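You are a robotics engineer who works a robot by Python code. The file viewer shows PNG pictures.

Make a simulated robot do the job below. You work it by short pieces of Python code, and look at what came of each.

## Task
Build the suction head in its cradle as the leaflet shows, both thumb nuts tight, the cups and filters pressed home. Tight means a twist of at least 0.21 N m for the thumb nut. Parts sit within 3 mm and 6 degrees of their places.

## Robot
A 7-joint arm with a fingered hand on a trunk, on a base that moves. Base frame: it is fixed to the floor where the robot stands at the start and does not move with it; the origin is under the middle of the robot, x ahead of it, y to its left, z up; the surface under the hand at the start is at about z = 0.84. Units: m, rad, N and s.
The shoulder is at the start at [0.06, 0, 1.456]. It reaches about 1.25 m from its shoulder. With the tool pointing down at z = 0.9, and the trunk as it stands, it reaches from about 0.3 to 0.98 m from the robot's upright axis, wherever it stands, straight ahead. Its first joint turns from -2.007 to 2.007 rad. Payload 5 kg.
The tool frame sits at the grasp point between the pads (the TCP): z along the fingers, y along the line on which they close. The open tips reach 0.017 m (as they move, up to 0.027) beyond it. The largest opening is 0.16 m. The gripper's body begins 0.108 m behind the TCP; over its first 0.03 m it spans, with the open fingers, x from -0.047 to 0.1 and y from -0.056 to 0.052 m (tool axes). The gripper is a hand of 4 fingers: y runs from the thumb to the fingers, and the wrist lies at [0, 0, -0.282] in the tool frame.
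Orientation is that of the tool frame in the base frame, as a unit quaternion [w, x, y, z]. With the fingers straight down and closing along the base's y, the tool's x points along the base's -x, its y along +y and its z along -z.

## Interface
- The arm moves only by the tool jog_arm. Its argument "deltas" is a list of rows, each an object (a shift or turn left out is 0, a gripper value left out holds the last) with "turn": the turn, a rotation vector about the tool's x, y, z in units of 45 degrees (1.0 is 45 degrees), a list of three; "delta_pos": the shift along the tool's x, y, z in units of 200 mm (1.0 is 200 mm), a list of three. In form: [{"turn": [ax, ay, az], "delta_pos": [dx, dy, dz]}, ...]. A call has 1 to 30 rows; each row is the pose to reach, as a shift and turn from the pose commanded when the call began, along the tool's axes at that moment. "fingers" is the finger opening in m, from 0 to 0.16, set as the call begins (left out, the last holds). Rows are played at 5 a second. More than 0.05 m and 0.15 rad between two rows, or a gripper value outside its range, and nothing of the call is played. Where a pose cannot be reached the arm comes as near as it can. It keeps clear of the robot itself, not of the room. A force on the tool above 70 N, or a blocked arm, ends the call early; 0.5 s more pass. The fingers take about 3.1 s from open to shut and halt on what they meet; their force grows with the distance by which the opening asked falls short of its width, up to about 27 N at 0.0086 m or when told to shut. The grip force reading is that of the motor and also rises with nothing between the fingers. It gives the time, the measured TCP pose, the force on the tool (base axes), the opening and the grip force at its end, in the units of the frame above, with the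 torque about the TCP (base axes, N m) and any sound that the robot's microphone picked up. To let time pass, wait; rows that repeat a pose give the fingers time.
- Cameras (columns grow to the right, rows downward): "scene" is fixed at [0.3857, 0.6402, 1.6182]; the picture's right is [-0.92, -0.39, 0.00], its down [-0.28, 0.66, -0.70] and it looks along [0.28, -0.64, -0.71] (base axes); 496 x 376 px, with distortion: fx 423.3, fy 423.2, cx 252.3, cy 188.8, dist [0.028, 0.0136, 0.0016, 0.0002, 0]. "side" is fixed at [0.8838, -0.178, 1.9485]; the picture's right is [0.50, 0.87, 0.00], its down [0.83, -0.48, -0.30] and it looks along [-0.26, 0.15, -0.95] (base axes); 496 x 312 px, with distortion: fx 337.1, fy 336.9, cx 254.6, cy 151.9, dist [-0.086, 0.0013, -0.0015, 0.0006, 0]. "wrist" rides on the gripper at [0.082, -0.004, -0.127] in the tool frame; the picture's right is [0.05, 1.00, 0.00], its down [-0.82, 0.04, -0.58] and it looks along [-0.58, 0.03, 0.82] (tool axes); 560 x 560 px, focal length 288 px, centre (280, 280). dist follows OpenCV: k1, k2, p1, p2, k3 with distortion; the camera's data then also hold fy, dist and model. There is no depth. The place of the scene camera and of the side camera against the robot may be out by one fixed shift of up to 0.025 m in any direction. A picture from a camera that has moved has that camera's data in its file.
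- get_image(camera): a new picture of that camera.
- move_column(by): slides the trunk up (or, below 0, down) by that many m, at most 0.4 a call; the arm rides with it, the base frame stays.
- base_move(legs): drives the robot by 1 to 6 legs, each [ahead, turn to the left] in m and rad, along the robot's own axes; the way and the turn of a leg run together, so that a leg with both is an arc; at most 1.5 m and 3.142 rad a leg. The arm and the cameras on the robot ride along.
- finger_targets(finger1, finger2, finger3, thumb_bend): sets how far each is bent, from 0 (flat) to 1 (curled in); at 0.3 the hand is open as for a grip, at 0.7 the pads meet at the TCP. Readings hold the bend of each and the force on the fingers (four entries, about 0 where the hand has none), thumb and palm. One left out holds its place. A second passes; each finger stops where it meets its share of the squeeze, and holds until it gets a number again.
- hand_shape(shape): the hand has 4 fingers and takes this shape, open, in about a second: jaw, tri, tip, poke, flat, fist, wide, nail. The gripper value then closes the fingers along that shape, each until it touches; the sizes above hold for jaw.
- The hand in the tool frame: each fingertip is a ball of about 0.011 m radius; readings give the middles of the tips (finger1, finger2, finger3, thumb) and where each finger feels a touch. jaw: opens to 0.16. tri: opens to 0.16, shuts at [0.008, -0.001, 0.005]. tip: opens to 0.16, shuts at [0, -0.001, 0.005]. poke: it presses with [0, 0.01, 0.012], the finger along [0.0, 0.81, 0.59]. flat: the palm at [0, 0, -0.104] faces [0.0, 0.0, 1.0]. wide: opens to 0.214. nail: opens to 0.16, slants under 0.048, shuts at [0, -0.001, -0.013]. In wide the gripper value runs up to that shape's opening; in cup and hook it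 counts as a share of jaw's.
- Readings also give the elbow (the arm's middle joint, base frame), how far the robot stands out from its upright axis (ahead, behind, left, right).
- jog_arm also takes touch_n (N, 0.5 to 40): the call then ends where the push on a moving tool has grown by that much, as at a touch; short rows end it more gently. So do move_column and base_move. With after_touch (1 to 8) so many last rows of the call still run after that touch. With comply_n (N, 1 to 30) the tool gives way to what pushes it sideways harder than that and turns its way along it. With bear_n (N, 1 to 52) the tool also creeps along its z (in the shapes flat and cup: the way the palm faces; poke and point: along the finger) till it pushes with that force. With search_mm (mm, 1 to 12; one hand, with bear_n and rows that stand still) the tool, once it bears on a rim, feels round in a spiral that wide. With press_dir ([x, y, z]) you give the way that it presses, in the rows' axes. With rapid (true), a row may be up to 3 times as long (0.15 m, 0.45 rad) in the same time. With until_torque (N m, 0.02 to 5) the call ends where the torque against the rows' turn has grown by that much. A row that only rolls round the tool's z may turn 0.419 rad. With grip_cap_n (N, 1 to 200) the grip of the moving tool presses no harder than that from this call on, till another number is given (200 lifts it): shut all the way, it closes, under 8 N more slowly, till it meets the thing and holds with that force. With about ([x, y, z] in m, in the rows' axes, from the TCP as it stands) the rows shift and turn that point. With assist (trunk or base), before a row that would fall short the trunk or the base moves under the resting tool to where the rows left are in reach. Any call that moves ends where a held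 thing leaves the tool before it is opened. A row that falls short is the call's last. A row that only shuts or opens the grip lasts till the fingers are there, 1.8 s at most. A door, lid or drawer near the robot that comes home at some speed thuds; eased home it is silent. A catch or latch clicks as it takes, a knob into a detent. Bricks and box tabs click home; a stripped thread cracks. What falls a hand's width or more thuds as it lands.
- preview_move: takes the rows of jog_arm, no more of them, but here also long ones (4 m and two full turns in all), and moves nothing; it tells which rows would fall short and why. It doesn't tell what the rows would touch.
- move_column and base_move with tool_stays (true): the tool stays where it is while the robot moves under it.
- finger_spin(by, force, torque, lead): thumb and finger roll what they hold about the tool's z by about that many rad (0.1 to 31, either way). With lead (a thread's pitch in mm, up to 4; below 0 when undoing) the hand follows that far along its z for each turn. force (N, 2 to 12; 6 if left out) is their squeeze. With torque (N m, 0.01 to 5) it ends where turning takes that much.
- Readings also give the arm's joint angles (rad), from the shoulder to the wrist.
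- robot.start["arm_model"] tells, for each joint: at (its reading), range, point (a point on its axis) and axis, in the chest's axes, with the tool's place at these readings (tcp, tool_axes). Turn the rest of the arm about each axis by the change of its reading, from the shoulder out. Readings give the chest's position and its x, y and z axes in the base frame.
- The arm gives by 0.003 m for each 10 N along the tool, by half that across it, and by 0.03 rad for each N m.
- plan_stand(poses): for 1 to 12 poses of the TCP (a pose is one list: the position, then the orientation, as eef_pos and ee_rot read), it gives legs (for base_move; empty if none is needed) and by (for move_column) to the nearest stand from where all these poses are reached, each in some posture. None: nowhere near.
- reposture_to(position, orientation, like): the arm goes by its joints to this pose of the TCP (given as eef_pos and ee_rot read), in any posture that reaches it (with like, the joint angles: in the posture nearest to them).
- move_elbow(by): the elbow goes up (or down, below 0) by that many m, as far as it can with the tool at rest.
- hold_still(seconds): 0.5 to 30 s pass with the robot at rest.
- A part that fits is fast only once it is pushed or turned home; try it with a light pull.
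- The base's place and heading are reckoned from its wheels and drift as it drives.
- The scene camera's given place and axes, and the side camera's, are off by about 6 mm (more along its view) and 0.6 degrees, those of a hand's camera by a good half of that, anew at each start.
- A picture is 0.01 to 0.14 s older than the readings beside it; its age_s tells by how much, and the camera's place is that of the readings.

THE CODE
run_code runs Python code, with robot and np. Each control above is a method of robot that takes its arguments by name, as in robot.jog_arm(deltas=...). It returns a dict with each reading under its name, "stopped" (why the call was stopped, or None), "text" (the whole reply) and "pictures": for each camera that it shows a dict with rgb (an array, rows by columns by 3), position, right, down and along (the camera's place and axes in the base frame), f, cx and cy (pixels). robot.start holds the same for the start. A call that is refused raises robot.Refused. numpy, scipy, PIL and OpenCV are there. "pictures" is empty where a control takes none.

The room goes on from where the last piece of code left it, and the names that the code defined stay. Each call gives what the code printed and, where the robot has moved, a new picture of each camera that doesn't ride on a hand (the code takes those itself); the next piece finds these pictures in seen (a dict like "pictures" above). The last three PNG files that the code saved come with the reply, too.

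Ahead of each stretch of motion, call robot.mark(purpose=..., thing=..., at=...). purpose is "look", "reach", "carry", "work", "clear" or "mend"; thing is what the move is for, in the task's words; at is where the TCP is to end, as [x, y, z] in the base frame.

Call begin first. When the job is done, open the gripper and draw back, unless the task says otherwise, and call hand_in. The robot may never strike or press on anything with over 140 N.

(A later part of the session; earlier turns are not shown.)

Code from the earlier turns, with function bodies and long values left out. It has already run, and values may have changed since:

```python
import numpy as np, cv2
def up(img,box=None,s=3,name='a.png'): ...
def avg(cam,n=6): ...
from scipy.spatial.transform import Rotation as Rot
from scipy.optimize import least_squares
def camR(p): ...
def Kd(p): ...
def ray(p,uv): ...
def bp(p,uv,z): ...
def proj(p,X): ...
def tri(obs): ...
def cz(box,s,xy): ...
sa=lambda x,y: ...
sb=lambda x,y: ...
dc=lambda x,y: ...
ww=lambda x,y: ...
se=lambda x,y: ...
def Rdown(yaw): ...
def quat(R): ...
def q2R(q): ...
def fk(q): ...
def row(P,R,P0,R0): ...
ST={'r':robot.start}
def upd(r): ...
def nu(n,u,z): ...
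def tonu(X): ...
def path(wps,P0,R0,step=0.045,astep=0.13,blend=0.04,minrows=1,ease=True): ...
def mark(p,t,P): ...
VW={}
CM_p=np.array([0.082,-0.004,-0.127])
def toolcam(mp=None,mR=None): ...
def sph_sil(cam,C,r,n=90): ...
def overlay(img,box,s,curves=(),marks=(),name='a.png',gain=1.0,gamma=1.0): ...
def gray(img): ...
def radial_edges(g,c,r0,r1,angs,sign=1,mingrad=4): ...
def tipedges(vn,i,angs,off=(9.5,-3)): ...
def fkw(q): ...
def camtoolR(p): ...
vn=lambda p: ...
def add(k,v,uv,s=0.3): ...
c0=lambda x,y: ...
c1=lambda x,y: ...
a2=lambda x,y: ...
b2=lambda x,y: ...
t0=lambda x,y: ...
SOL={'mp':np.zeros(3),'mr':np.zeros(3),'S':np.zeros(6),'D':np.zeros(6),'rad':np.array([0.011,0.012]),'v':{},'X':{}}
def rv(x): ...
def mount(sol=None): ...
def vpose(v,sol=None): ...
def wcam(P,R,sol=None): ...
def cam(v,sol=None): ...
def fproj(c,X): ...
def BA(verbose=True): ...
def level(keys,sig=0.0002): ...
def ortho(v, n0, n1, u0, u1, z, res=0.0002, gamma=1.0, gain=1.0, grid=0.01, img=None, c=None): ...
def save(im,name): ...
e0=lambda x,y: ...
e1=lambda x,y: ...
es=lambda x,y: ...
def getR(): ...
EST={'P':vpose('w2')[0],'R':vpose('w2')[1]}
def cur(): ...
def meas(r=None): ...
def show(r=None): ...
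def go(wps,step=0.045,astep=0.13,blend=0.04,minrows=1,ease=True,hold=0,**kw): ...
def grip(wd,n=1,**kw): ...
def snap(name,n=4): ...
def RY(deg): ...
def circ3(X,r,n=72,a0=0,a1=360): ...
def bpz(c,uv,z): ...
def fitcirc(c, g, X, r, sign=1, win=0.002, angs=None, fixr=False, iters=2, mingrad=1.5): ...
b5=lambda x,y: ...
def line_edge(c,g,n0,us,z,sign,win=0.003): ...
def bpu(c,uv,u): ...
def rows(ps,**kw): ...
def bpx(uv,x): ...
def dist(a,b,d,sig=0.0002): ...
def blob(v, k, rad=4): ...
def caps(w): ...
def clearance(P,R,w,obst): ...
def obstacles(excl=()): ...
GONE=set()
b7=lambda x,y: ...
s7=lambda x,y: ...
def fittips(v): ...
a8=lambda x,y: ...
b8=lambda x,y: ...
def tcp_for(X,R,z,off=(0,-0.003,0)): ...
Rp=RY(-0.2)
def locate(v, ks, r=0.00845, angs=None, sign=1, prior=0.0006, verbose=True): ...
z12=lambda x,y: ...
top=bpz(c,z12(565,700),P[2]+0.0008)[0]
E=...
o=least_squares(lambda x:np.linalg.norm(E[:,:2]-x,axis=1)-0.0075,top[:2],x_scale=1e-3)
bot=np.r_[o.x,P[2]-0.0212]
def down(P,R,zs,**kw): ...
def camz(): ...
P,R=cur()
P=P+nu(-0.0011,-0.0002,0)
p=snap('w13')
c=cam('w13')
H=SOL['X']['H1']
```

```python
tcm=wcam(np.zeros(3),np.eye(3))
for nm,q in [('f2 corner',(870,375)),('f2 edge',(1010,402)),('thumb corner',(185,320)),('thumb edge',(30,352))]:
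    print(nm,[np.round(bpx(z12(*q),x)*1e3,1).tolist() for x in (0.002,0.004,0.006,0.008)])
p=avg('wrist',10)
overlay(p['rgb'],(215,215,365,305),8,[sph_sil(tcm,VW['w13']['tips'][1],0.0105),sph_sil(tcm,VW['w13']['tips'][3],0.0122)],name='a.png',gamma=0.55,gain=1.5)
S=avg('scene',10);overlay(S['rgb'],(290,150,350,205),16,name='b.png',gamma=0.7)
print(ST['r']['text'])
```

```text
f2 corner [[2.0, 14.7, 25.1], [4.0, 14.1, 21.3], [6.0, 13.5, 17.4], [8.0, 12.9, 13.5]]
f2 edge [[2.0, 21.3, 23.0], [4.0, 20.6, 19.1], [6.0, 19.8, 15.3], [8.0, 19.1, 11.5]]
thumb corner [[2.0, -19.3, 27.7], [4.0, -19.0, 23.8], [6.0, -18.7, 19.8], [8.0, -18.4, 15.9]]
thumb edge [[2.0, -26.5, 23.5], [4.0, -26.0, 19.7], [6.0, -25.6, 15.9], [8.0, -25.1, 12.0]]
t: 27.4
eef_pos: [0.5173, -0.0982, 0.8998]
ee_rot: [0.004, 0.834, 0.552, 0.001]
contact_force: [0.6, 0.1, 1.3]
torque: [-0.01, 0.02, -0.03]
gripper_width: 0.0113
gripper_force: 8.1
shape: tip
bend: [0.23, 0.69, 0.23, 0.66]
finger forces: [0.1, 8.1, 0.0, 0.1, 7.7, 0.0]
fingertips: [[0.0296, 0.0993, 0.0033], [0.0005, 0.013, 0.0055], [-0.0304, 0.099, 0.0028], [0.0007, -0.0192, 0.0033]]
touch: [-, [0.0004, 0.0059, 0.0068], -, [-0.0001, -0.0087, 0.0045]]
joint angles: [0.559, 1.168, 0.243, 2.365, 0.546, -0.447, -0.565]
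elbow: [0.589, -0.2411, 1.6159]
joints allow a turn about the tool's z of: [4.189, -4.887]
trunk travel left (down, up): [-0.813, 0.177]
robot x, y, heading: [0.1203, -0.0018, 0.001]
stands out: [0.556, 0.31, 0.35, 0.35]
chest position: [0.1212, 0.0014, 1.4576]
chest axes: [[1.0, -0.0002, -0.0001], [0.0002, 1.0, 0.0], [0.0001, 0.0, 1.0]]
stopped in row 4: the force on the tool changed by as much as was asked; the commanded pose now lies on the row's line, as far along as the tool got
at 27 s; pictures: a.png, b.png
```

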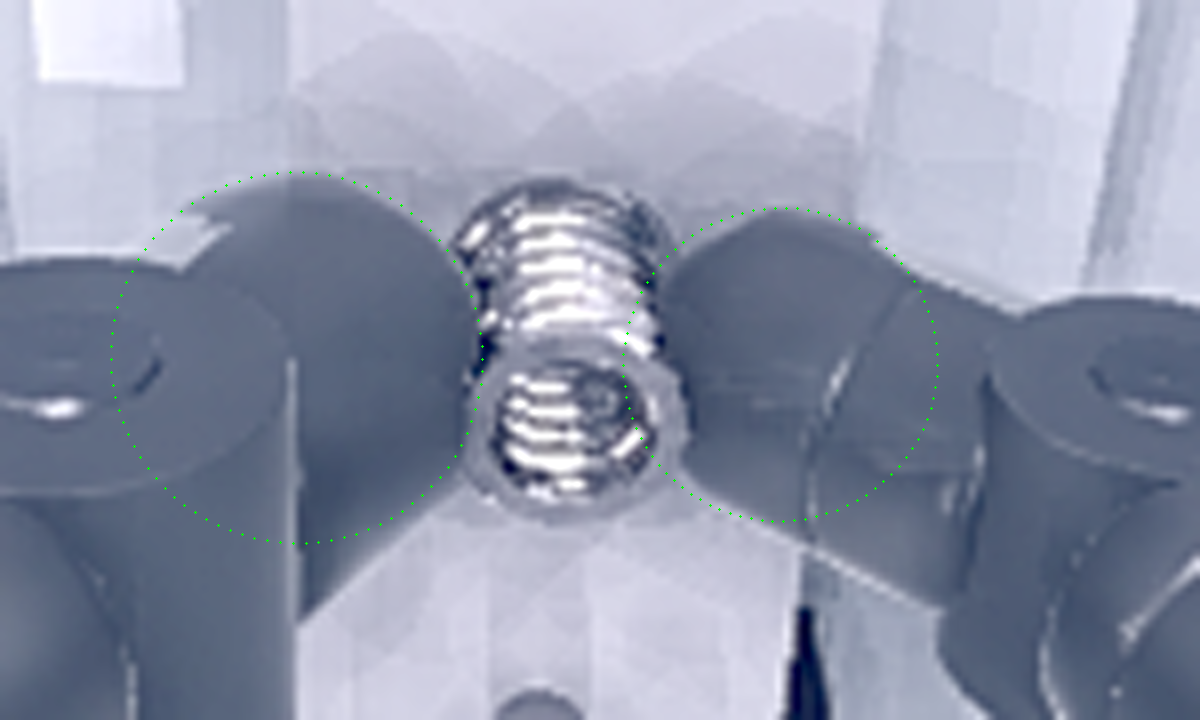

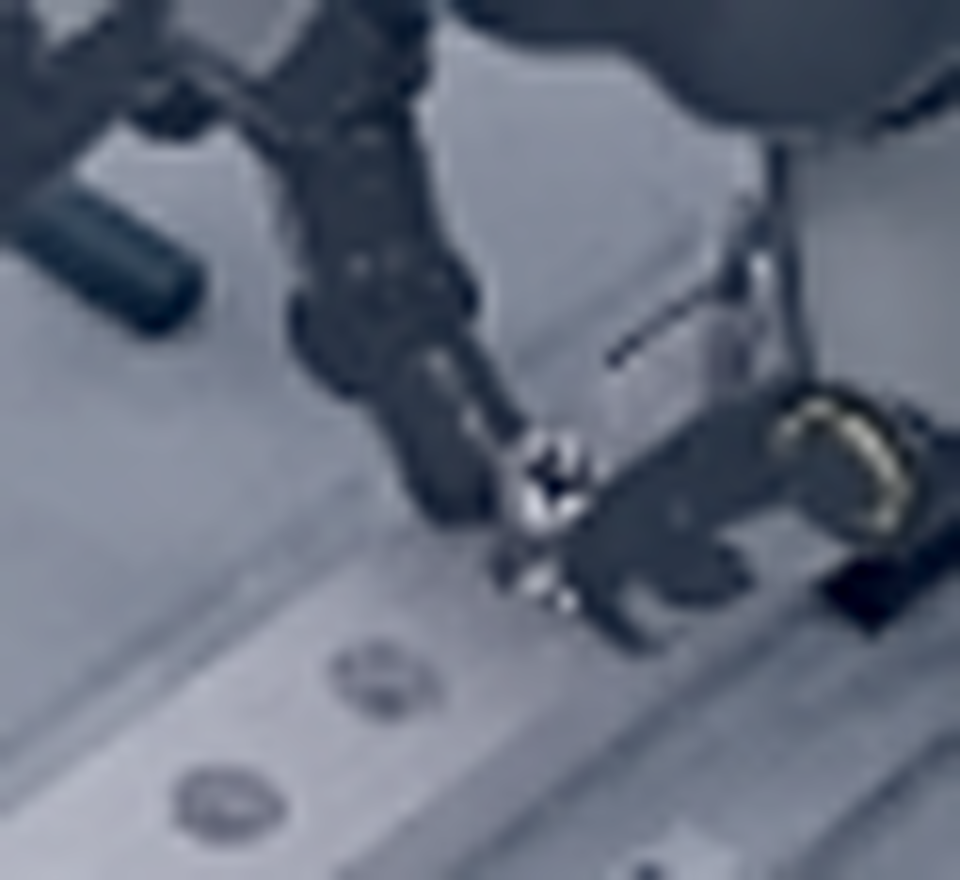

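```python
P,R=cur();P=P+nu(0.0006,-0.0004,0)
r=rows([(P,R)]*6,bear_n=5);print(r['text'])
EST['P']=np.r_[P[:2],r['eef_pos'][2]]
p=snap('w14')
d=locate('w14',['H2','H3'],prior=0.002)
c=cam('w14');H=SOL['X']['H1']
overlay(p['rgb'],(240,210,330,300),12,[(fproj(c,circ3(H,0.00845)),2),fproj(c,circ3(H+[0,0,0.017],0.0075))],name='b.png',gamma=0.7)
```

```text
t 28.8 est [0.5169 0.1073 0.8996] eef-est [0. 0. 0.] fk-est [-0.4 -1.8 -2. ] rot [ 0.   0.  -0.2] F [0.  0.  7.1] T [-0.02 -0.02 -0.02] w 0.0117 gf 8.1 ff [0.0, 13.9, 0.0, 0.0, 7.8, 0.0] stop None
   > mean force: [0.26, 1.34, 4.52]
   > touch: [-, [0.0017, 0.0087, 0.0118], -, [-0.0005, -0.0099, 0.0054]]
   trunk [-0.813, 0.177]
t: 28.8
eef_pos: [0.5185, -0.0995, 0.8996]
ee_rot: [0.005, 0.833, 0.553, 0.001]
contact_force: [0.0, 0.0, 7.1]
mean force: [0.26, 1.34, 4.52]
torque: [-0.03, -0.01, -0.02]
gripper_width: 0.0117
gripper_force: 8.1
shape: tip
bend: [0.23, 0.69, 0.23, 0.66]
finger forces: [0.0, 13.9, 0.0, 0.0, 7.8, 0.0]
fingertips: [[0.0296, 0.0993, 0.0033], [0.0005, 0.013, 0.0055], [-0.0304, 0.099, 0.0028], [0.0002, -0.0204, 0.003]]
touch: [-, [0.0017, 0.0087, 0.0118], -, [-0.0005, -0.0099, 0.0054]]
joint angles: [0.562, 1.169, 0.244, 2.365, 0.543, -0.449, -0.564]
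elbow: [0.5886, -0.2435, 1.6128]
joints allow a turn about the tool's z of: [4.189, -4.887]
trunk travel left (down, up): [-0.813, 0.177]
robot x, y, heading: [0.1203, -0.0018, 0.001]
stands out: [0.556, 0.31, 0.35, 0.35]
chest position: [0.121, 0.0015, 1.4576]
chest axes: [[1.0, -0.0001, 0.0001], [0.0001, 1.0, 0.0], [-0.0001, 0.0, 1.0]]
w14 cam-est [0.2 2.  0. ] Rerr deg [-0.13 -0.55 -0.02]
  H2 [-0.58 -0.69  0.  ] 8.37 60 0.06
  H3 [-0.61 -0.89  0.  ] 8.42 60 0.05
locate w14 d mm [0.56 0.93 0.71]
at 29 s; pictures: scene, side, b.png
```

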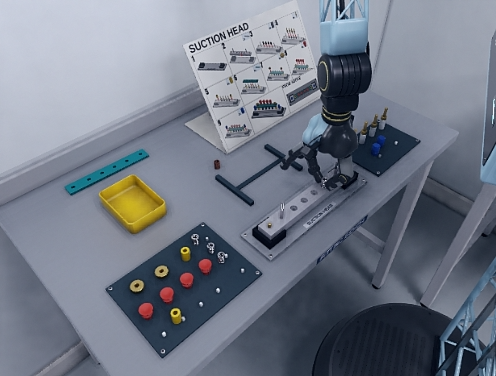

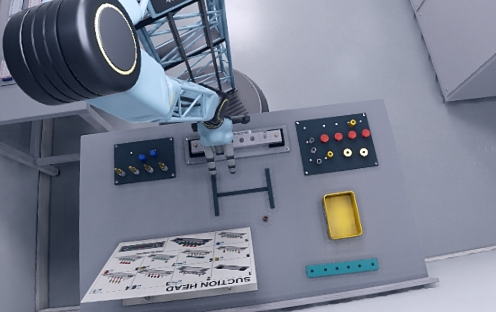

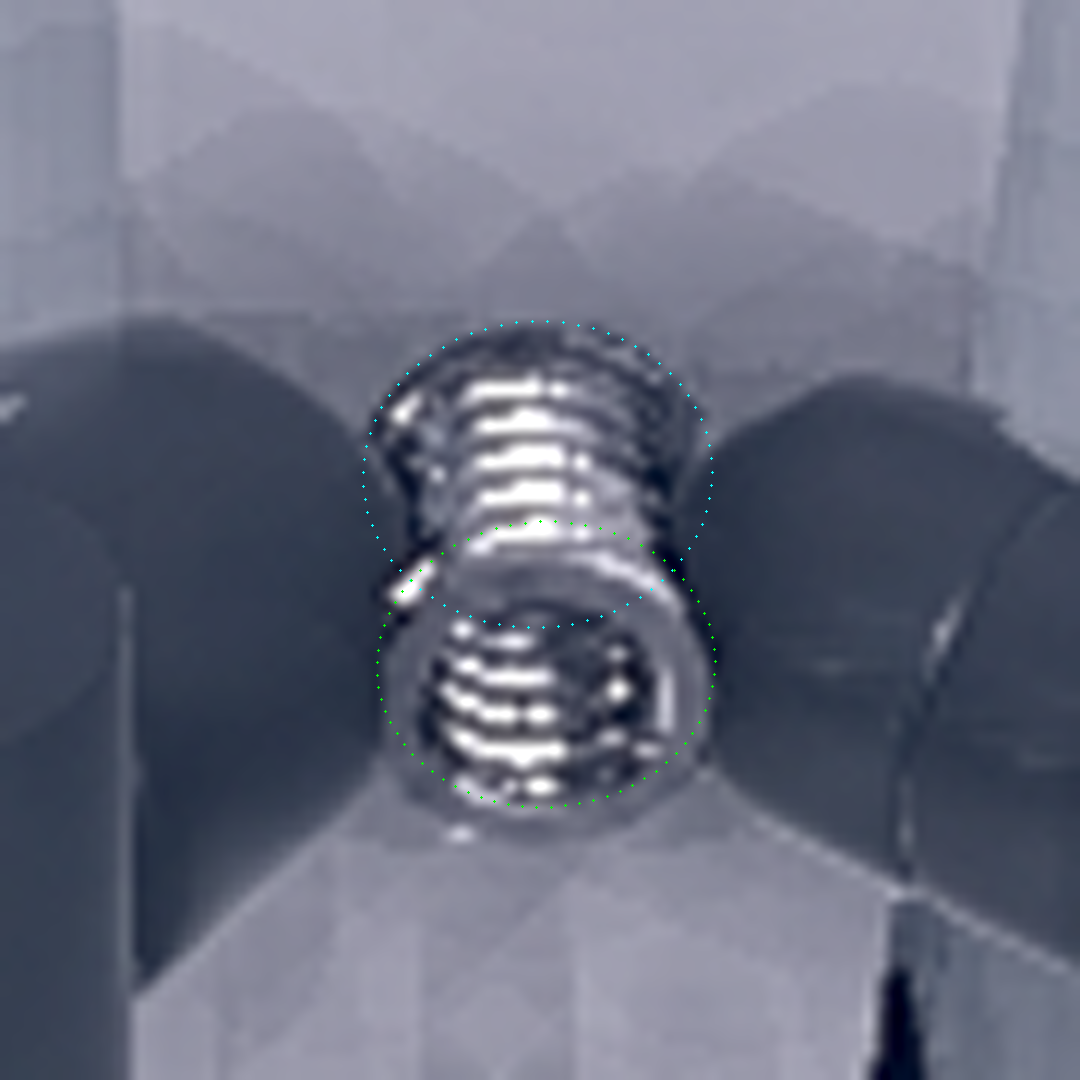

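```python
P,R=cur();mark('clear','spring in bore 1',P+[0,0,0.002])
r=rows([(P+[0,0,0.0015],R)]*3,fingers=0.027);print(r['fingertips'],r['bend'])
p=snap('w15')
d=locate('w15',['H2','H3'],prior=0.002)
c=cam('w15');H=SOL['X']['H1']
overlay(p['rgb'],(225,210,345,300),9,[(fproj(c,circ3(H,0.00845)),2),fproj(c,circ3(H+[0,0,0.017],0.0075))],name='b.png',gamma=0.7)
```

```text
t 29.8 est [0.5153 0.1049 0.9011] eef-est [ 1.7  2.3 -1.5] fk-est [ 1.9  1.3 -3.5] rot [ 0.   0.  -0.2] F [-0.8 -0.1 -0.3] T [-0.01 -0.05  0.02] w 0.0279 gf 0.1 ff [0.0, 0.0, 0.1, 0.1, 0.1, 0.1] stop None
   > mean force: [-0.26, -0.26, 0.57]
   trunk [-0.813, 0.177]
[[0.0296, 0.1078, -0.0023], [0.0006, 0.0217, 0.0063], [-0.0305, 0.1068, -0.0007], [0.0001, -0.0269, 0.0042]] [0.17, 0.64, 0.17, 0.62]
w15 cam-est [ 1.4  2.  -1.7] Rerr deg [-0.3  -0.35 -0.19]
  H2 [-0.58 -1.16  0.  ] 8.46 60 0.06
  H3 [-0.5 -1.   0. ] 8.51 60 0.05
locate w15 d mm [ 0.56  0.95 -0.63]
at 30 s; pictures: scene, side, b.png
```

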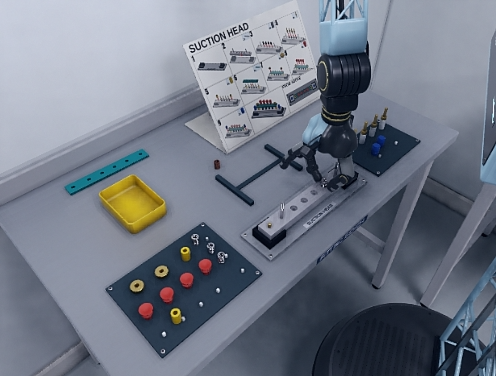

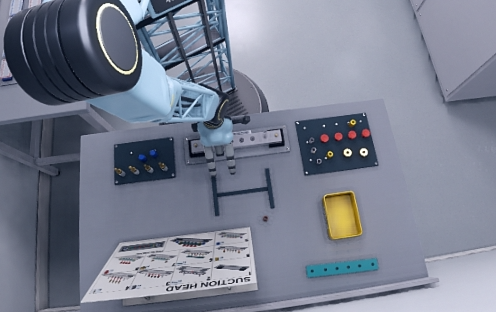

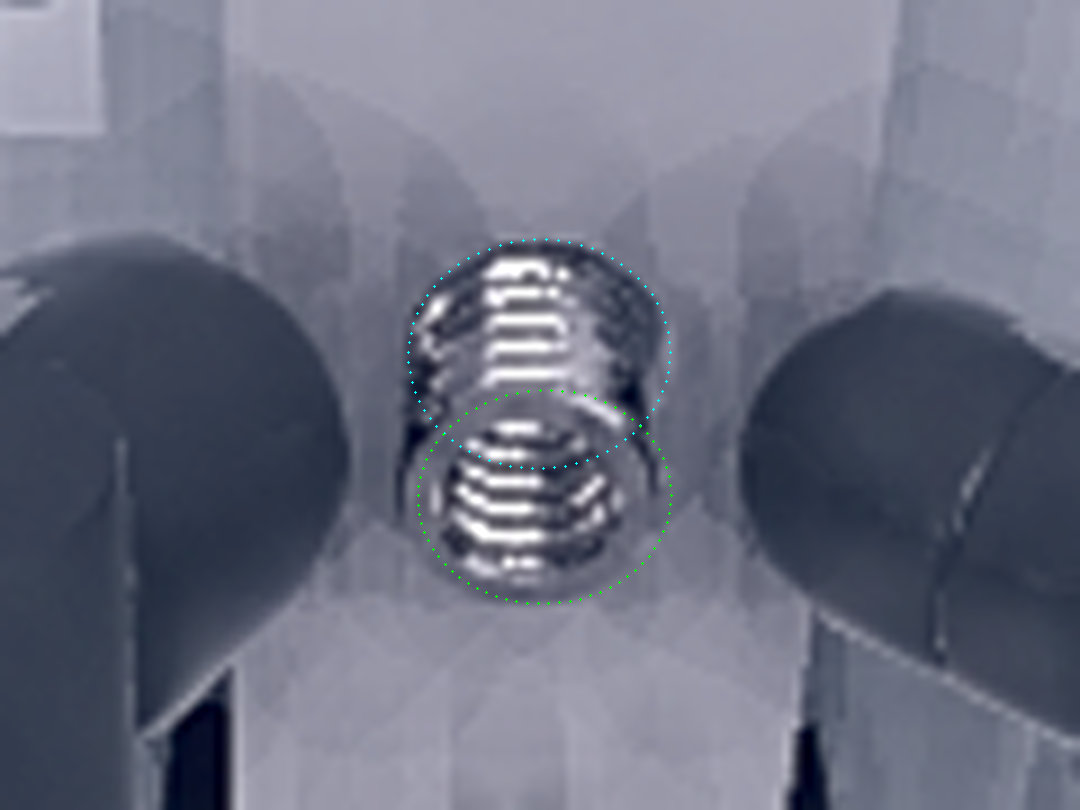

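```python
EST['P']=EST['P']+SOL['v']['w15'][:3]
def caps(w,outer=0):
    th=np.radians(np.interp(w,[0,0.015,0.034,0.064,0.16],[46,42,37,27,0]))
    y0=-0.0015
    b=np.array([0,y0+w/2+0.0105,0.0065]);d=b+0.028*np.array([0,np.sin(th),-np.cos(th)]);p=d+[0,0.016,-0.036]
    t=np.array([0,y0-w/2-0.0122,0.004]);ti=t+[0,-0.012,-0.022];tm=np.array([0,-0.058,-0.052])
    L=[(b,d,0.011),(d,p,0.0135),(t,ti,0.0124),(ti,tm,0.015)]
    for x in (-.0295,.0295):
        L.append((np.array([x,0.1225,-0.013]),np.array([x,0.06,-0.085]),0.0115))
        if OUTER: L.append((np.array([x,0.109,-0.003]),np.array([x,0.06,-0.085]),0.0115))
    return L
def scan(k,z,w,ys,extra={}):
    X=SOL['X'][k];ob=obstacles([k]);ob.update(extra);o=[]
    for y in ys:
        c=clearance(tcp_for(X,RY(y),z,(0,-0.0015)),RY(y),w,ob);o.append('%d:%.1f(%s,%d)'%(y,c[0]*1e3,c[1],c[2]))
    print(k,' '.join(o))
barob={'bar%d'%i:(nu(0.515,0.29-0.02*i,0.881),0.024) for i in range(10)};barob['stud']=(nu(0.515,0.254,0.93),0.005)
for OUTER in (0,1):
    G=set(GONE)
    scan('s1',0.868,0.025,range(-45,61,5));GONE.add('s1')
    scan('s2',0.868,0.025,list(range(-100,-50,10))+list(range(25,101,5)),barob)
    scan('s3',0.868,0.025,list(range(-100,-25,5))+list(range(25,70,5)),barob)
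    GONE=G
```

```text
s1 -45:-1.1(sp1,2) -40:1.2(sp1,2) -35:3.6(sp1,2) -30:6.2(sp1,2) -25:6.2(s2,2) -20:3.9(s2,2) -15:1.7(s2,2) -10:-0.3(s2,2) -5:-2.0(s2,2) 0:-3.4(s2,2) 5:-4.4(s2,2) 10:-4.9(s2,2) 15:-4.8(s2,2) 20:-4.2(s2,2) 25:-3.1(s2,2) 30:-1.6(s2,2) 35:0.2(s2,2) 40:0.6(peg0,2) 45:-0.4(peg0,2) 50:-1.1(peg0,2) 55:-1.4(peg0,2) 60:-1.4(peg0,2)
s2 -100:-11.5(bar0,4) -90:-4.9(bar0,4) -80:3.8(cup1,3) -70:-0.1(cup1,2) -60:-2.8(cup1,2) 25:-5.4(s3,2) 30:-3.2(s3,2) 35:-0.9(s3,2) 40:1.4(s3,2) 45:3.4(sp1,1) 50:1.4(sp1,1) 55:0.1(sp1,1) 60:-0.6(sp1,1) 65:-0.8(sp1,1) 70:-0.3(sp1,1) 75:0.7(sp1,1) 80:2.3(sp1,1) 85:-2.8(cup3,5) 90:-3.7(cup3,5) 95:-2.4(cup3,5) 100:2.5(cup1,1)
s3 -100:-12.2(cup1,2) -95:-12.4(cup1,2) -90:-12.4(cup1,2) -85:-12.2(cup1,2) -80:-11.5(cup1,2) -75:-9.8(cup1,2) -70:-7.8(cup1,2) -65:-5.5(cup1,2) -60:-3.0(cup1,2) -55:-0.4(cup1,2) -50:2.2(cup1,2) -45:4.5(peg1,0) -40:3.4(s2,0) -35:1.1(s2,0) -30:-1.3(s2,0) 25:-4.4(s2,0) 30:-2.0(s2,0) 35:0.4(s2,0) 40:2.8(s2,0) 45:4.5(cup1,0) 50:1.7(cup1,0) 55:-1.2(cup1,0) 60:-4.0(cup1,0) 65:-6.8(cup1,0)
s1 -45:-1.1(sp1,2) -40:1.2(sp1,2) -35:3.6(sp1,2) -30:6.2(sp1,2) -25:6.2(s2,2) -20:3.9(s2,2) -15:1.7(s2,2) -10:-0.3(s2,2) -5:-2.0(s2,2) 0:-3.4(s2,2) 5:-4.4(s2,2) 10:-4.9(s2,2) 15:-4.8(s2,2) 20:-4.2(s2,2) 25:-3.1(s2,2) 30:-1.6(s2,2) 35:0.2(s2,2) 40:0.6(peg0,2) 45:-0.4(peg0,2) 50:-1.1(peg0,2) 55:-1.4(peg0,2) 60:-1.4(peg0,2)
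s2 -100:-11.5(bar0,4) -90:-4.9(bar0,4) -80:3.8(cup1,3) -70:-0.1(cup1,2) -60:-2.8(cup1,2) 25:-5.4(s3,2) 30:-3.2(s3,2) 35:-0.9(s3,2) 40:1.4(s3,2) 45:3.4(sp1,1) 50:1.4(sp1,1) 55:-0.9(nut1,7) 60:-1.1(nut1,7) 65:-1.1(nut1,7) 70:-1.1(nut1,7) 75:0.7(sp1,1) 80:2.3(sp1,1) 85:-2.8(cup3,6) 90:-5.9(cup2,7) 95:-7.3(cup2,7) 100:-5.6(cup2,7)
s3 -100:-12.2(cup1,2) -95:-12.4(cup1,2) -90:-12.4(cup1,2) -85:-12.2(cup1,2) -80:-11.5(cup1,2) -75:-9.8(cup1,2) -70:-7.8(cup1,2) -65:-5.5(cup1,2) -60:-3.0(cup1,2) -55:-0.4(cup1,2) -50:2.2(cup1,2) -45:4.5(peg1,0) -40:3.4(s2,0) -35:1.1(s2,0) -30:-1.3(s2,0) 25:-4.4(s2,0) 30:-2.0(s2,0) 35:0.4(s2,0) 40:0.8(nut1,7) 45:-1.1(nut1,7) 50:-1.1(nut1,7) 55:-1.2(cup1,0) 60:-4.0(cup1,0) 65:-6.8(cup1,0)
at 30 s; pictures: none, as the robot has not moved
```

```python
OUTER=0
UB=(SOL['X']['H4']-SOL['X']['H2'])/0.072;UB/=np.linalg.norm(UB);BC=(SOL['X']['H2']+SOL['X']['H3'])/2
def barpt(s,dz=0): return BC+UB*s+np.array([0,0,dz])
ASM={'studL':(barpt(0.096,0.049),0.0045),'studR':(barpt(-0.096,0.049),0.0045),'S1':(barpt(-0.054,0.017),0.008),'nipL':(barpt(0.134,0.009),0.004),'nipR':(barpt(-0.134,0.009),0.004)}
def allobs(excl=()):
    o=obstacles(excl);o.update({k:v for k,v in ASM.items() if k not in excl});return o
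def pathclear(ps,w,excl=(),held=None):
    ob=allobs(excl);best=(9,);prev=cur()
    for i,(P,R) in enumerate(ps):
        for t in (0.33,0.66,1):
            Q=prev[0]+(P-prev[0])*t;c=clearance(Q,R if t>0.5 else prev[1],w,ob)
            if c[0]<best[0]: best=c+(i,)
            if held:
                for k,(X,ro) in ob.items():
                    d=np.hypot(max(np.linalg.norm(Q[:2]-X[:2])-ro-held[0],0),max(Q[2]-held[1]-X[2],0))
                    if d<best[0]: best=(d,k,'held',i)
        prev=(P,R)
    return best
def travel(T,R,zt,w,excl=(),held=None,slow=(0.016,0.008,0.003,0.0),slow0=(),blend=0.035,minclear=0.002,step=0.045,zt2=None,**kw):
    P0,R0=cur();T=np.array(T);dR=Rot.from_matrix(R@R0.T).as_rotvec()
    pre=[(P0+[0,0,d],R0) for d in slow0];Ps=pre[-1][0] if pre else P0
    wps=[(np.r_[P0[:2],zt],R0),(np.r_[T[:2],zt2 or zt],R),(T+[0,0,slow[0]+0.0],R)]
    ps=path(wps,Ps,R0,step,0.13,blend,ease=False)
    if not pre: ps=[((P0+ps[0][0])/2,R0)]+ps
    ps=pre+ps+[(T+[0,0,d],R) for d in slow[1:]]
    c=pathclear(ps,w,excl,held);print('rows',len(ps),'clear',c)
    assert c[0]>minclear
    return rows(ps,**kw)
def tile(ims,name='a.png'):
    h=max(i.shape[0] for i in ims);save(np.hstack([np.pad(i,((0,h-i.shape[0]),(0,4),(0,0))) for i in ims]),name)
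def cyl(c,X,r,h): return [fproj(c,circ3(X,r,48)),(fproj(c,circ3(X-[0,0,h],r,48)),1)]
R=RY(-27);X=SOL['X']['s1'];T=tcp_for(X,R,0.868,(0,-0.0015));mark('reach','spring',T)
travel(T,R,0.968,0.025,excl=['s1','S1'],fingers=0.025)
p=snap('w16');print(ST['r']['fingertips'])
tile([overlay(p['rgb'],(225,210,345,300),7,cyl(cam('w16'),X,0.0075,0.022),name=None,gamma=0.7)])
```

```text
rows 15 clear (np.float64(0.007101567550320041), 's2', 2, 14)
t 33.4 est [0.6181 0.4192 0.868 ] eef-est [-1.2  2.1 -1.1] fk-est [ 1.3  0.8 -1.9] rot [  0.   0. -27.] F [-0.7 -0.2  0.4] T [-0.02 -0.01  0.01] w 0.024 gf 0.1 ff [0.1, 0.0, 0.0, 0.0, 0.0, 0.0] stop None
   trunk [-0.813, 0.177]
w16 cam-est [ 1.   1.2 -0.4] Rerr deg [-0.05 -0.44  0.15]
[[0.0295, 0.1253, -0.0147], [-0.0004, 0.0237, 0.0073], [-0.0303, 0.1222, -0.0113], [0.0, -0.0243, 0.0037]]
at 33 s; pictures: scene, side, a.png
```

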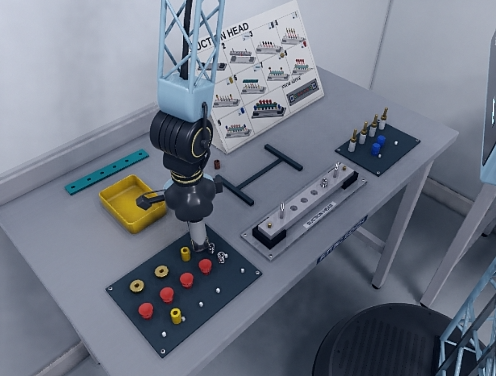

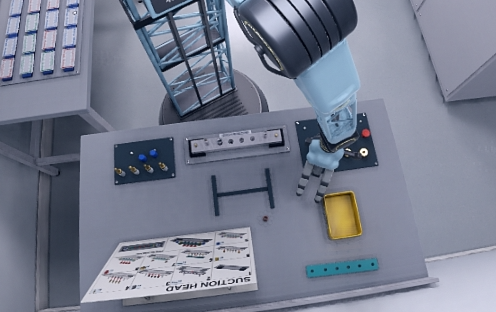

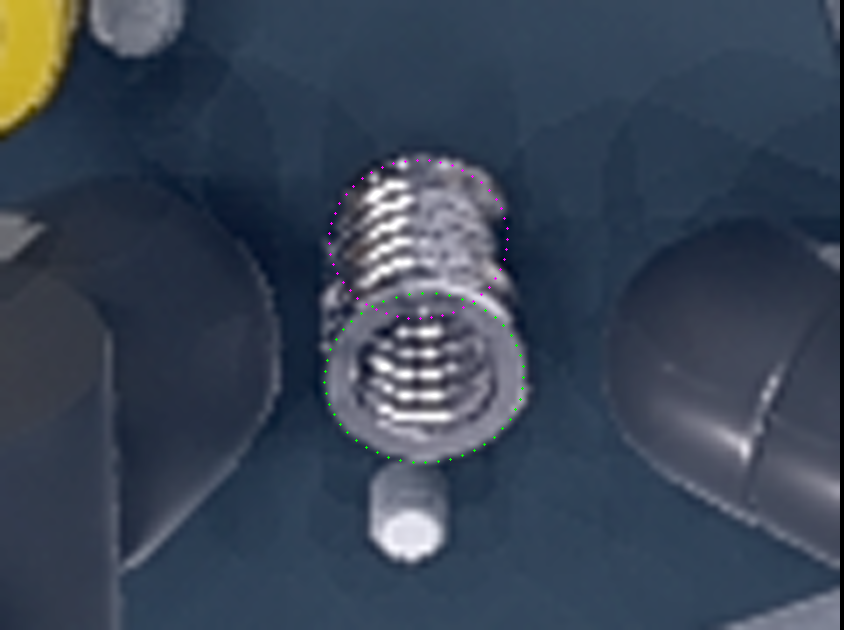

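```python
grip(0.005,grip_cap_n=8);print(ST['r']['fingertips'],ST['r']['bend'])
GONE.add('s1')
def spring_hover(k,v,ks,angs):
    H=SOL['X'][k];T=tcp_for(H,Rp,0.9078,(0,-0.001));mark('carry','spring into bore '+k[1],T-[0,0,0.0065])
    travel(T,Rp,0.972,0.012,held=(0.0075,0.0235))
    p=snap(v);locate(v,ks,angs=angs);c=cam(v);P,R=vpose(v)
    top=P+R@np.array([0,-0.001,0.0014])
    im=overlay(p['rgb'],(250,220,320,290),12,[fproj(c,circ3(np.r_[H[:2],top[2]],0.0075,48)),(fproj(c,circ3(np.r_[H[:2],top[2]-0.022],0.0075,48)),1),(fproj(c,circ3(H,0.00845,48)),2)],name=None,gamma=0.7)
    tile([im])
spring_hover('H2','w17',['H3','H4'],None)
```

```text
t 34.8 est [0.6181 0.4192 0.868 ] eef-est [-1.4  2.2 -1. ] fk-est [ 0.6 -1.2 -2.3] rot [  0.   0. -27.] F [-0.2  0.6  0.9] T [-0.   -0.04 -0.01] w 0.0095 gf 7.7 ff [0.1, 6.7, 0.0, 0.0, 6.8, 0.0] stop None
   > mean force: [0.06, 0.03, 0.15]
   > touch: [-, [0.0018, 0.0078, 0.0068], -, [0.0008, -0.0072, 0.0053]]
   trunk [-0.813, 0.177]
[[0.03, 0.1116, -0.0055], [-0.0003, 0.0152, 0.0059], [-0.0302, 0.111, -0.0037], [0.0003, -0.018, 0.0043]] [0.13, 0.68, 0.13, 0.67]
rows 14 clear (np.float64(0.010595507399296147), 'sp1', 2, 0)
t 38.0 est [0.5156 0.1404 0.9078] eef-est [-0.9  2.  -1.4] fk-est [ 0.8 -0.8 -2.8] rot [ 0.   0.  -0.2] F [0.3 0.5 0.2] T [0.01 0.02 0.01] w 0.0096 gf 7.7 ff [0.0, 6.9, 0.1, 0.0, 7.1, 0.0] stop None
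   > touch: [-, [0.0025, 0.0068, 0.0062], -, [0.0014, -0.0076, 0.0046]]
   trunk [-0.813, 0.177]
w17 cam-est [ 0.8  1.1 -0.9] Rerr deg [-0.01 -0.34 -0.01]
  H3 [0.69 0.31 0.  ] 8.45 60 0.05
  H4 [0.63 0.35 0.  ] 8.47 60 0.05
locate w17 d mm [-0.64 -0.34 -0.06]
at 38 s; pictures: scene, side, a.png
```

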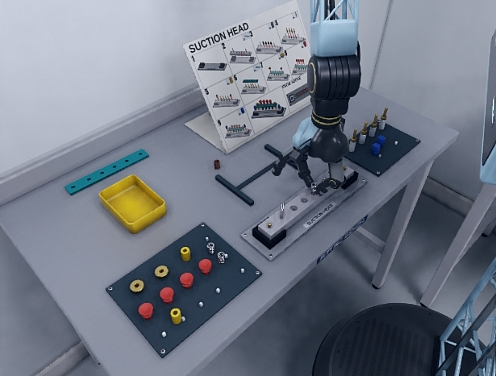

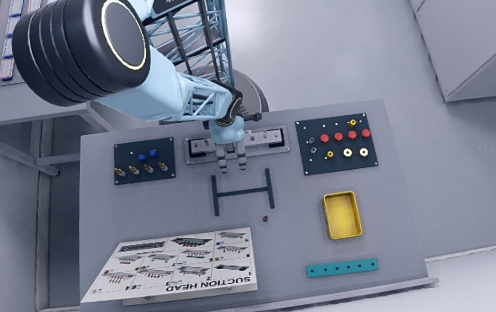

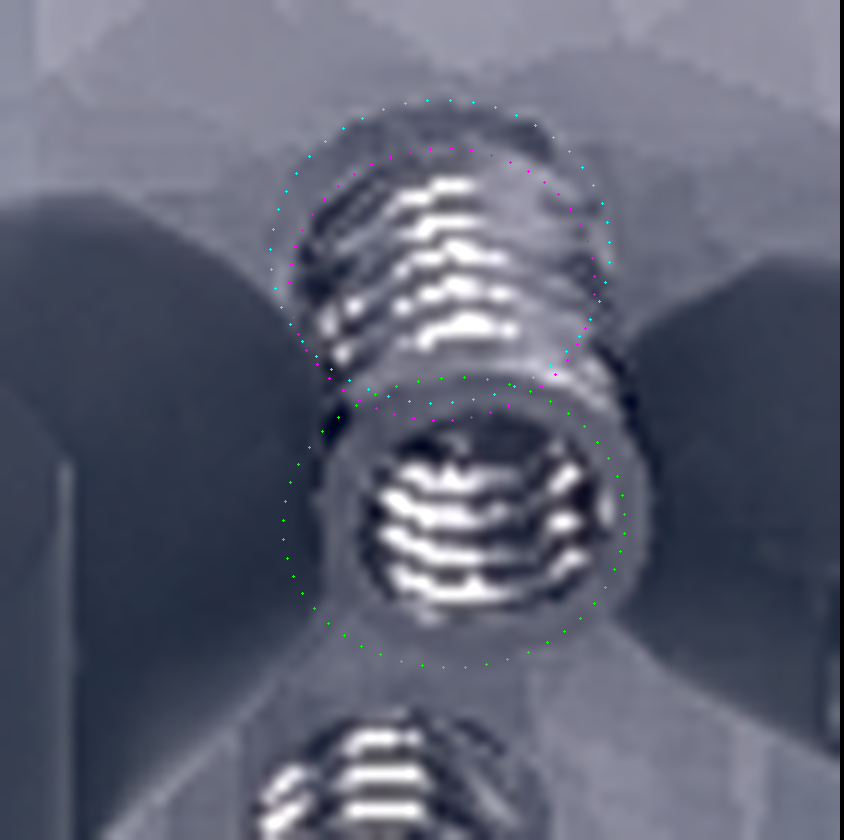

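```python
def spring_drop(k,v,dn,du,ks,angs=None):
    P,R=cur();P=P+nu(dn,du,0)
    r=down(P,R,[0.9072,0.9055,0.9038,0.9023,0.9013],touch_n=3)
    if r['stopped']: return False
    mark('clear','spring in bore '+k[1],EST['P'])
    grip(0.025)
    p=snap(v);locate(v,ks,angs=angs);c=cam(v);H=SOL['X'][k]
    tile([overlay(p['rgb'],(250,220,320,290),8,[(fproj(c,circ3(H,0.00845,48)),2),fproj(c,circ3(H+[0,0,0.017],0.0075,48))],name=None,gamma=0.7)])
    ASM['S'+k[1]]=(H+[0,0,0.017],0.008);return True
spring_drop('H2','w18',-0.0006,-0.0003,['H3','H4'])
```

```text
t 39.4 est [0.515  0.1401 0.9013] eef-est [-0.   1.5 -0.8] fk-est [ 1.3 -0.9 -2.7] rot [ 0.   0.  -0.2] F [-1.2 -0.6  1.4] T [0.01 0.   0.01] w 0.01 gf 8.3 ff [0.1, 7.0, 0.1, 0.1, 8.3, 0.1] stop None
   > touch: [-, [0.002, 0.0077, 0.0058], -, [0.0006, -0.0089, 0.0057]]
   trunk [-0.813, 0.177]
t 41.2 est [0.515  0.1401 0.9013] eef-est [ 0.2  1.7 -0.9] fk-est [ 1.4 -0.6 -2.7] rot [ 0.   0.  -0.2] F [-0.5  0.2  0.1] T [ 0.01 -0.01 -0.01] w 0.0247 gf 0.2 ff [0.0, 0.0, 0.0, 0.1, 0.1, 0.0] stop None
   > mean force: [-0.12, -0.13, 0.01]
   trunk [-0.813, 0.177]
w18 cam-est [1.8 1.5 0.2] Rerr deg [ 0.01 -0.32 -0.05]
  H3 [-0.16  0.25  0.  ] 8.41 60 0.06
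  H4 [-0.18  0.17  0.  ] 8.43 60 0.05
locate w18 d mm [ 0.16 -0.17  0.18]
at 41 s; pictures: scene, side, a.png
```

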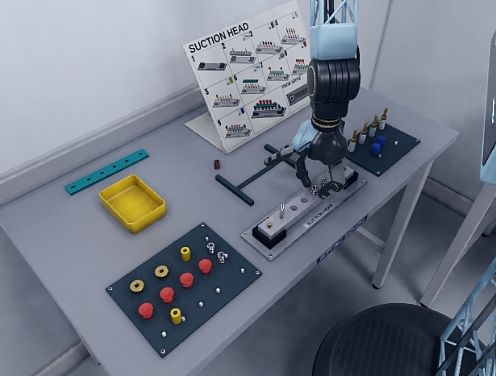

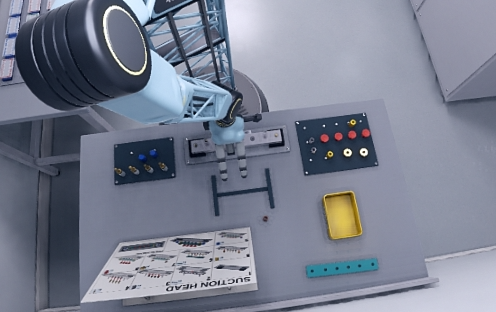

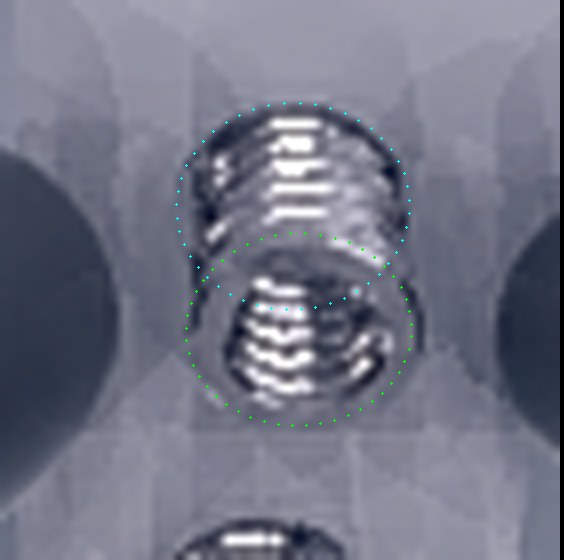

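```python
def reach_spring(k,yaw,v,own):
    R=RY(yaw);X=SOL['X'][k];T=tcp_for(X,R,0.868,(0,-0.0005));mark('reach','spring',T)
    travel(T,R,0.972,0.025,excl=[k,own],fingers=0.025)
    p=snap(v)
    tile([overlay(p['rgb'],(225,210,345,300),5,cyl(cam(v),X,0.0075,0.022),name=None,gamma=0.7)])
reach_spring('s3',-44,'w19','S2')
```

```text
rows 14 clear (np.float64(0.004019461943614138), 'peg1', 0, 13)
t 44.4 est [0.541  0.4104 0.868 ] eef-est [1.3 1.3 0.5] fk-est [ 0.8 -0.7 -0.4] rot [  0.   0. -44.] F [-0.5  0.2  0.1] T [-0.01  0.02 -0.01] w 0.0247 gf 0.0 ff [0.0, 0.0, 0.1, 0.1, 0.0, 0.0] stop None
   trunk [-0.813, 0.177]
w19 cam-est [ 1.2  1.9 -1. ] Rerr deg [-0.06 -0.6   0.08]
at 44 s; pictures: scene, side, a.png
```

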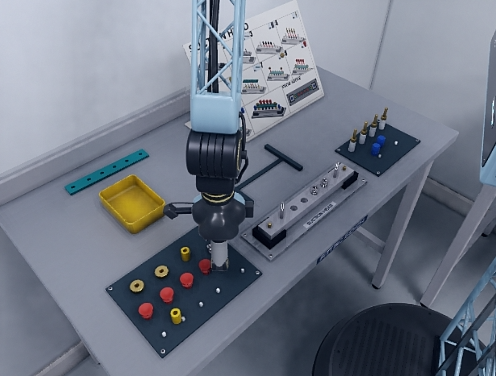

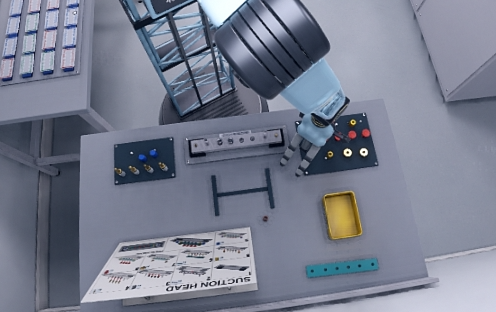

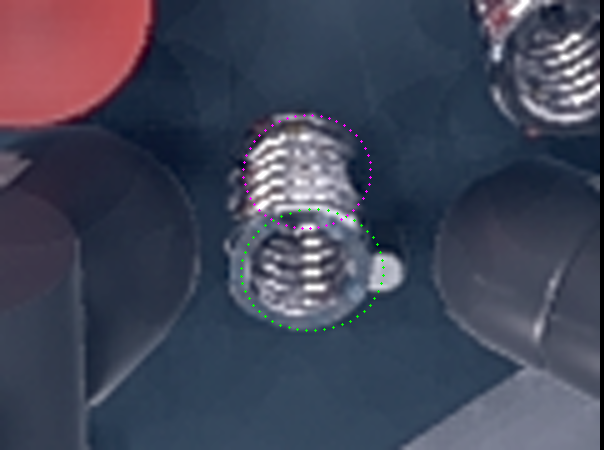

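```python
def close(dx,dy,wd,cap,n=5,dz=0):
    P,R=cur();Q=P+R@np.array([dx,dy,0])+[0,0,dz]
    r=rows([(Q,R)]*n,fingers=wd,grip_cap_n=cap);return r
r=close(0,-0.0012,0.005,8)
assert r['finger forces'][1]>4
GONE.add('s3')
spring_hover('H3','w20',['H4'],None)
```

```text
t 45.9 est [0.5401 0.4112 0.868 ] eef-est [2.3 2.7 0.3] fk-est [ 2.1 -0.8 -0.9] rot [  0.   0. -44.] F [ 0.1 -0.1  0.4] T [-0.02  0.02  0.01] w 0.0138 gf 7.8 ff [0.0, 6.6, 0.0, 0.1, 6.8, 0.1] stop None
   > mean force: [0.15, 0.36, 0.0]
   > touch: [-, [0.0019, 0.0072, 0.0056], -, [-0.0002, -0.0082, 0.0036]]
   trunk [-0.813, 0.177]
rows 14 clear (np.float64(0.003818531988786504), 'peg1', 'held', 0)
t 49.1 est [0.5157 0.1765 0.9078] eef-est [ 1.4  1.5 -1.2] fk-est [ 1.8 -0.6 -2.9] rot [ 0.   0.  -0.2] F [-0.5  0.5 -0.2] T [0.   0.   0.02] w 0.0137 gf 8.0 ff [0.1, 6.5, 0.0, 0.0, 6.6, 0.1] stop None
   > touch: [-, [0.001, 0.0068, 0.0047], -, [-0.0005, -0.0077, 0.004]]
   trunk [-0.813, 0.177]
w20 cam-est [1.4 1.4 0.8] Rerr deg [-0.28 -0.58 -0.24]
  H4 [-0.03 -0.08  0.  ] 8.42 60 0.09
locate w20 d mm [ 0.03  0.07 -0.02]
at 49 s; pictures: scene, side, a.png
```

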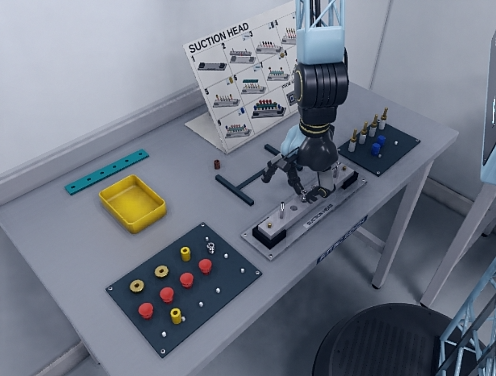

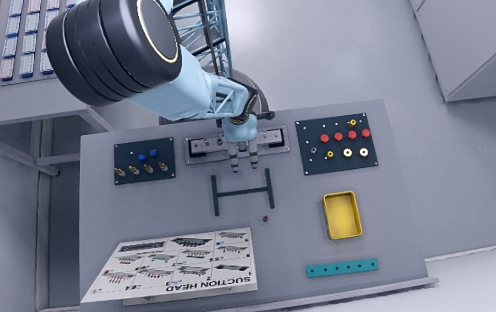

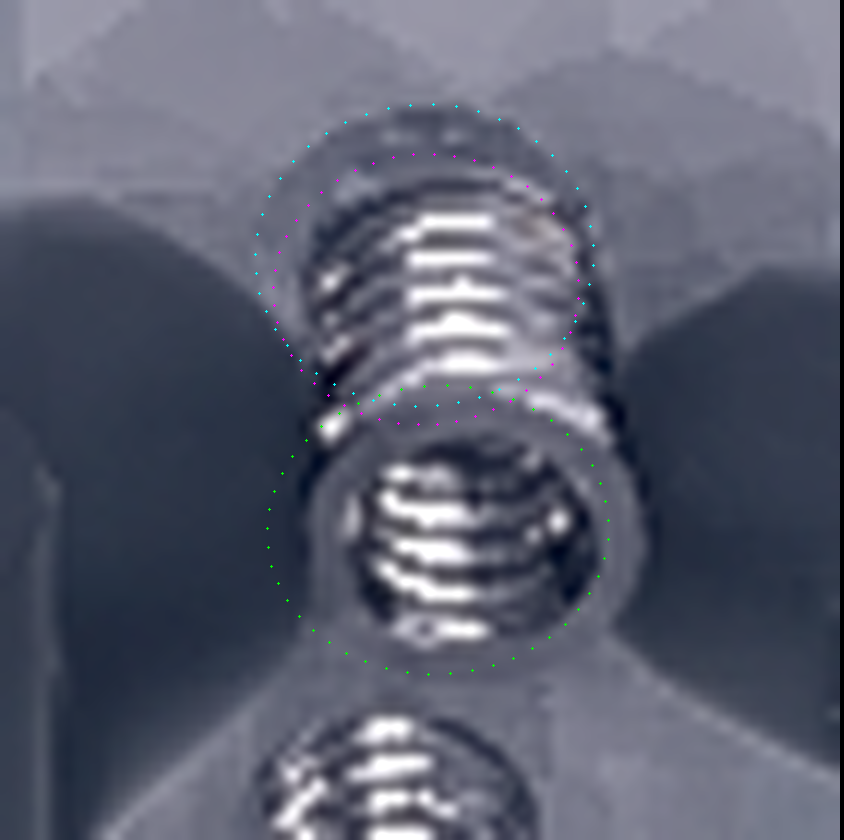

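```python
ok=spring_drop('H3','w21',-0.0017,0.0005,['H4'])
scan('s2',0.868,0.025,range(-30,31,5),barob)
```

```text
t 50.5 est [0.514  0.177  0.9013] eef-est [ 0.6  2.7 -1.3] fk-est [ 0.5 -1.  -3. ] rot [ 0.   0.  -0.2] F [-0.6 -0.6 -0.2] T [-0.01 -0.02  0.01] w 0.0131 gf 7.7 ff [0.0, 6.5, 0.1, 0.1, 6.7, 0.0] stop None
   > touch: [-, [0.0015, 0.0073, 0.0051], -, [-0.0003, -0.0078, 0.004]]
   trunk [-0.813, 0.177]
t 52.0 est [0.514  0.177  0.9013] eef-est [ 0.6  2.7 -1. ] fk-est [ 0.5 -1.  -3. ] rot [ 0.   0.  -0.2] F [-0.6 -0.2  0.3] T [-0.02 -0.01  0.02] w 0.0246 gf 0.0 ff [0.0, 0.1, 0.0, 0.0, 0.0, 0.0] stop None
   > mean force: [0.05, -0.04, -0.05]
   trunk [-0.813, 0.177]
w21 cam-est [ 1.4 -0.1  0.2] Rerr deg [-0.14 -0.46 -0.27]
  H4 [-0.26  0.13  0.  ] 8.4 60 0.1
locate w21 d mm [ 0.24 -0.11  0.05]
s2 -30:0.1(peg0,0) -25:-0.0(peg0,0) -20:0.2(peg0,0) -15:0.8(peg0,0) -10:1.7(peg0,0) -5:2.9(peg0,0) 0:4.3(peg0,0) 5:4.2(peg1,2) 10:3.2(peg1,2) 15:2.4(peg1,2) 20:2.0(peg1,2) 25:2.0(peg1,2) 30:2.3(peg1,2)
at 52 s; pictures: scene, side, a.png
```

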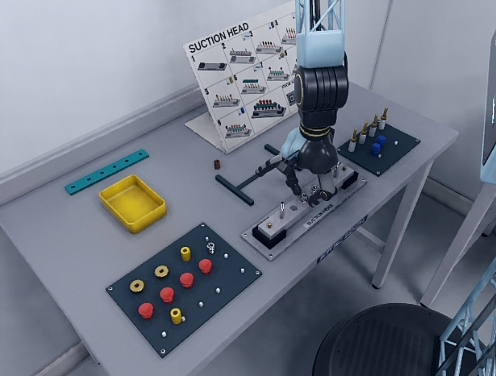

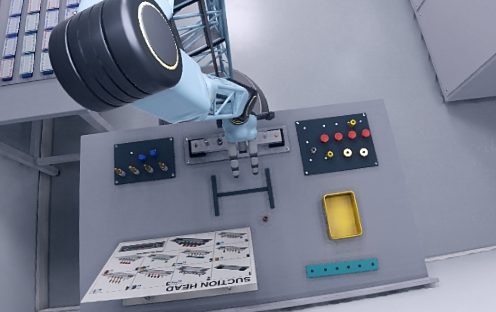

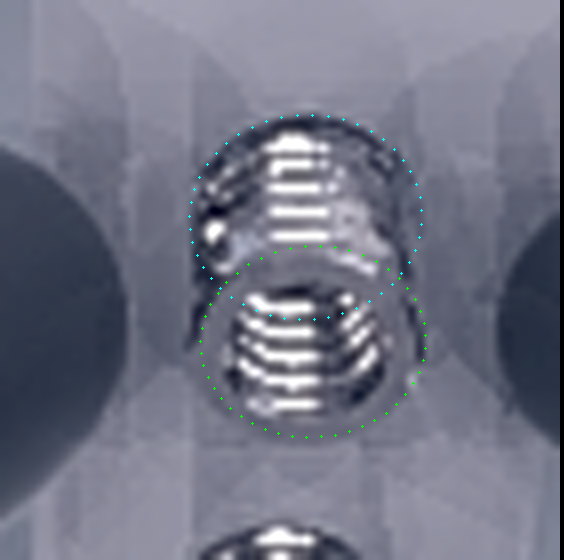

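```python
for a,b in [((650,712),(915,458)),((918,525),(768,480)),((663,314),(803,695)),((392,470),(958,668))]:
    print(tonu(tri([(cam('S'),se(*a)),(cam('D'),dc(*b))])[0]))
```

```text
[0.7342 0.5054 0.8799]
[0.7364 0.4104 0.8832]
[0.8707 0.4095 0.8753]
[0.8678 0.5063 0.8772]
at 52 s; pictures: none, as the robot has not moved
```

```python
for i,t in enumerate(np.linspace(0,1,11)):
    for j,(n_,u_) in enumerate([(0.734,0.408+0.1*t),(0.87,0.408+0.1*t),(0.734+0.136*t,0.408),(0.734+0.136*t,0.508)]): ASM['yt%d_%d'%(i,j)]=(nu(n_,u_,0.88),0.006)
reach_spring('s2',0,'w22','S3')
```

```text
rows 13 clear (np.float64(0.004659118014638971), 'peg0', 0, 12)
t 55.0 est [0.5755 0.4112 0.868 ] eef-est [-0.9  3.3 -0.6] fk-est [-0.2 -0.9 -2.1] rot [0. 0. 0.] F [-0.3 -0.  -0.1] T [-0.   -0.02 -0.01] w 0.0246 gf 0.0 ff [0.0, 0.1, 0.0, 0.0, 0.0, 0.0] stop None
   trunk [-0.813, 0.177]
w22 cam-est [0.6 2.  0.2] Rerr deg [-0.17 -0.57  0.03]
at 55 s; pictures: scene, side, a.png
```

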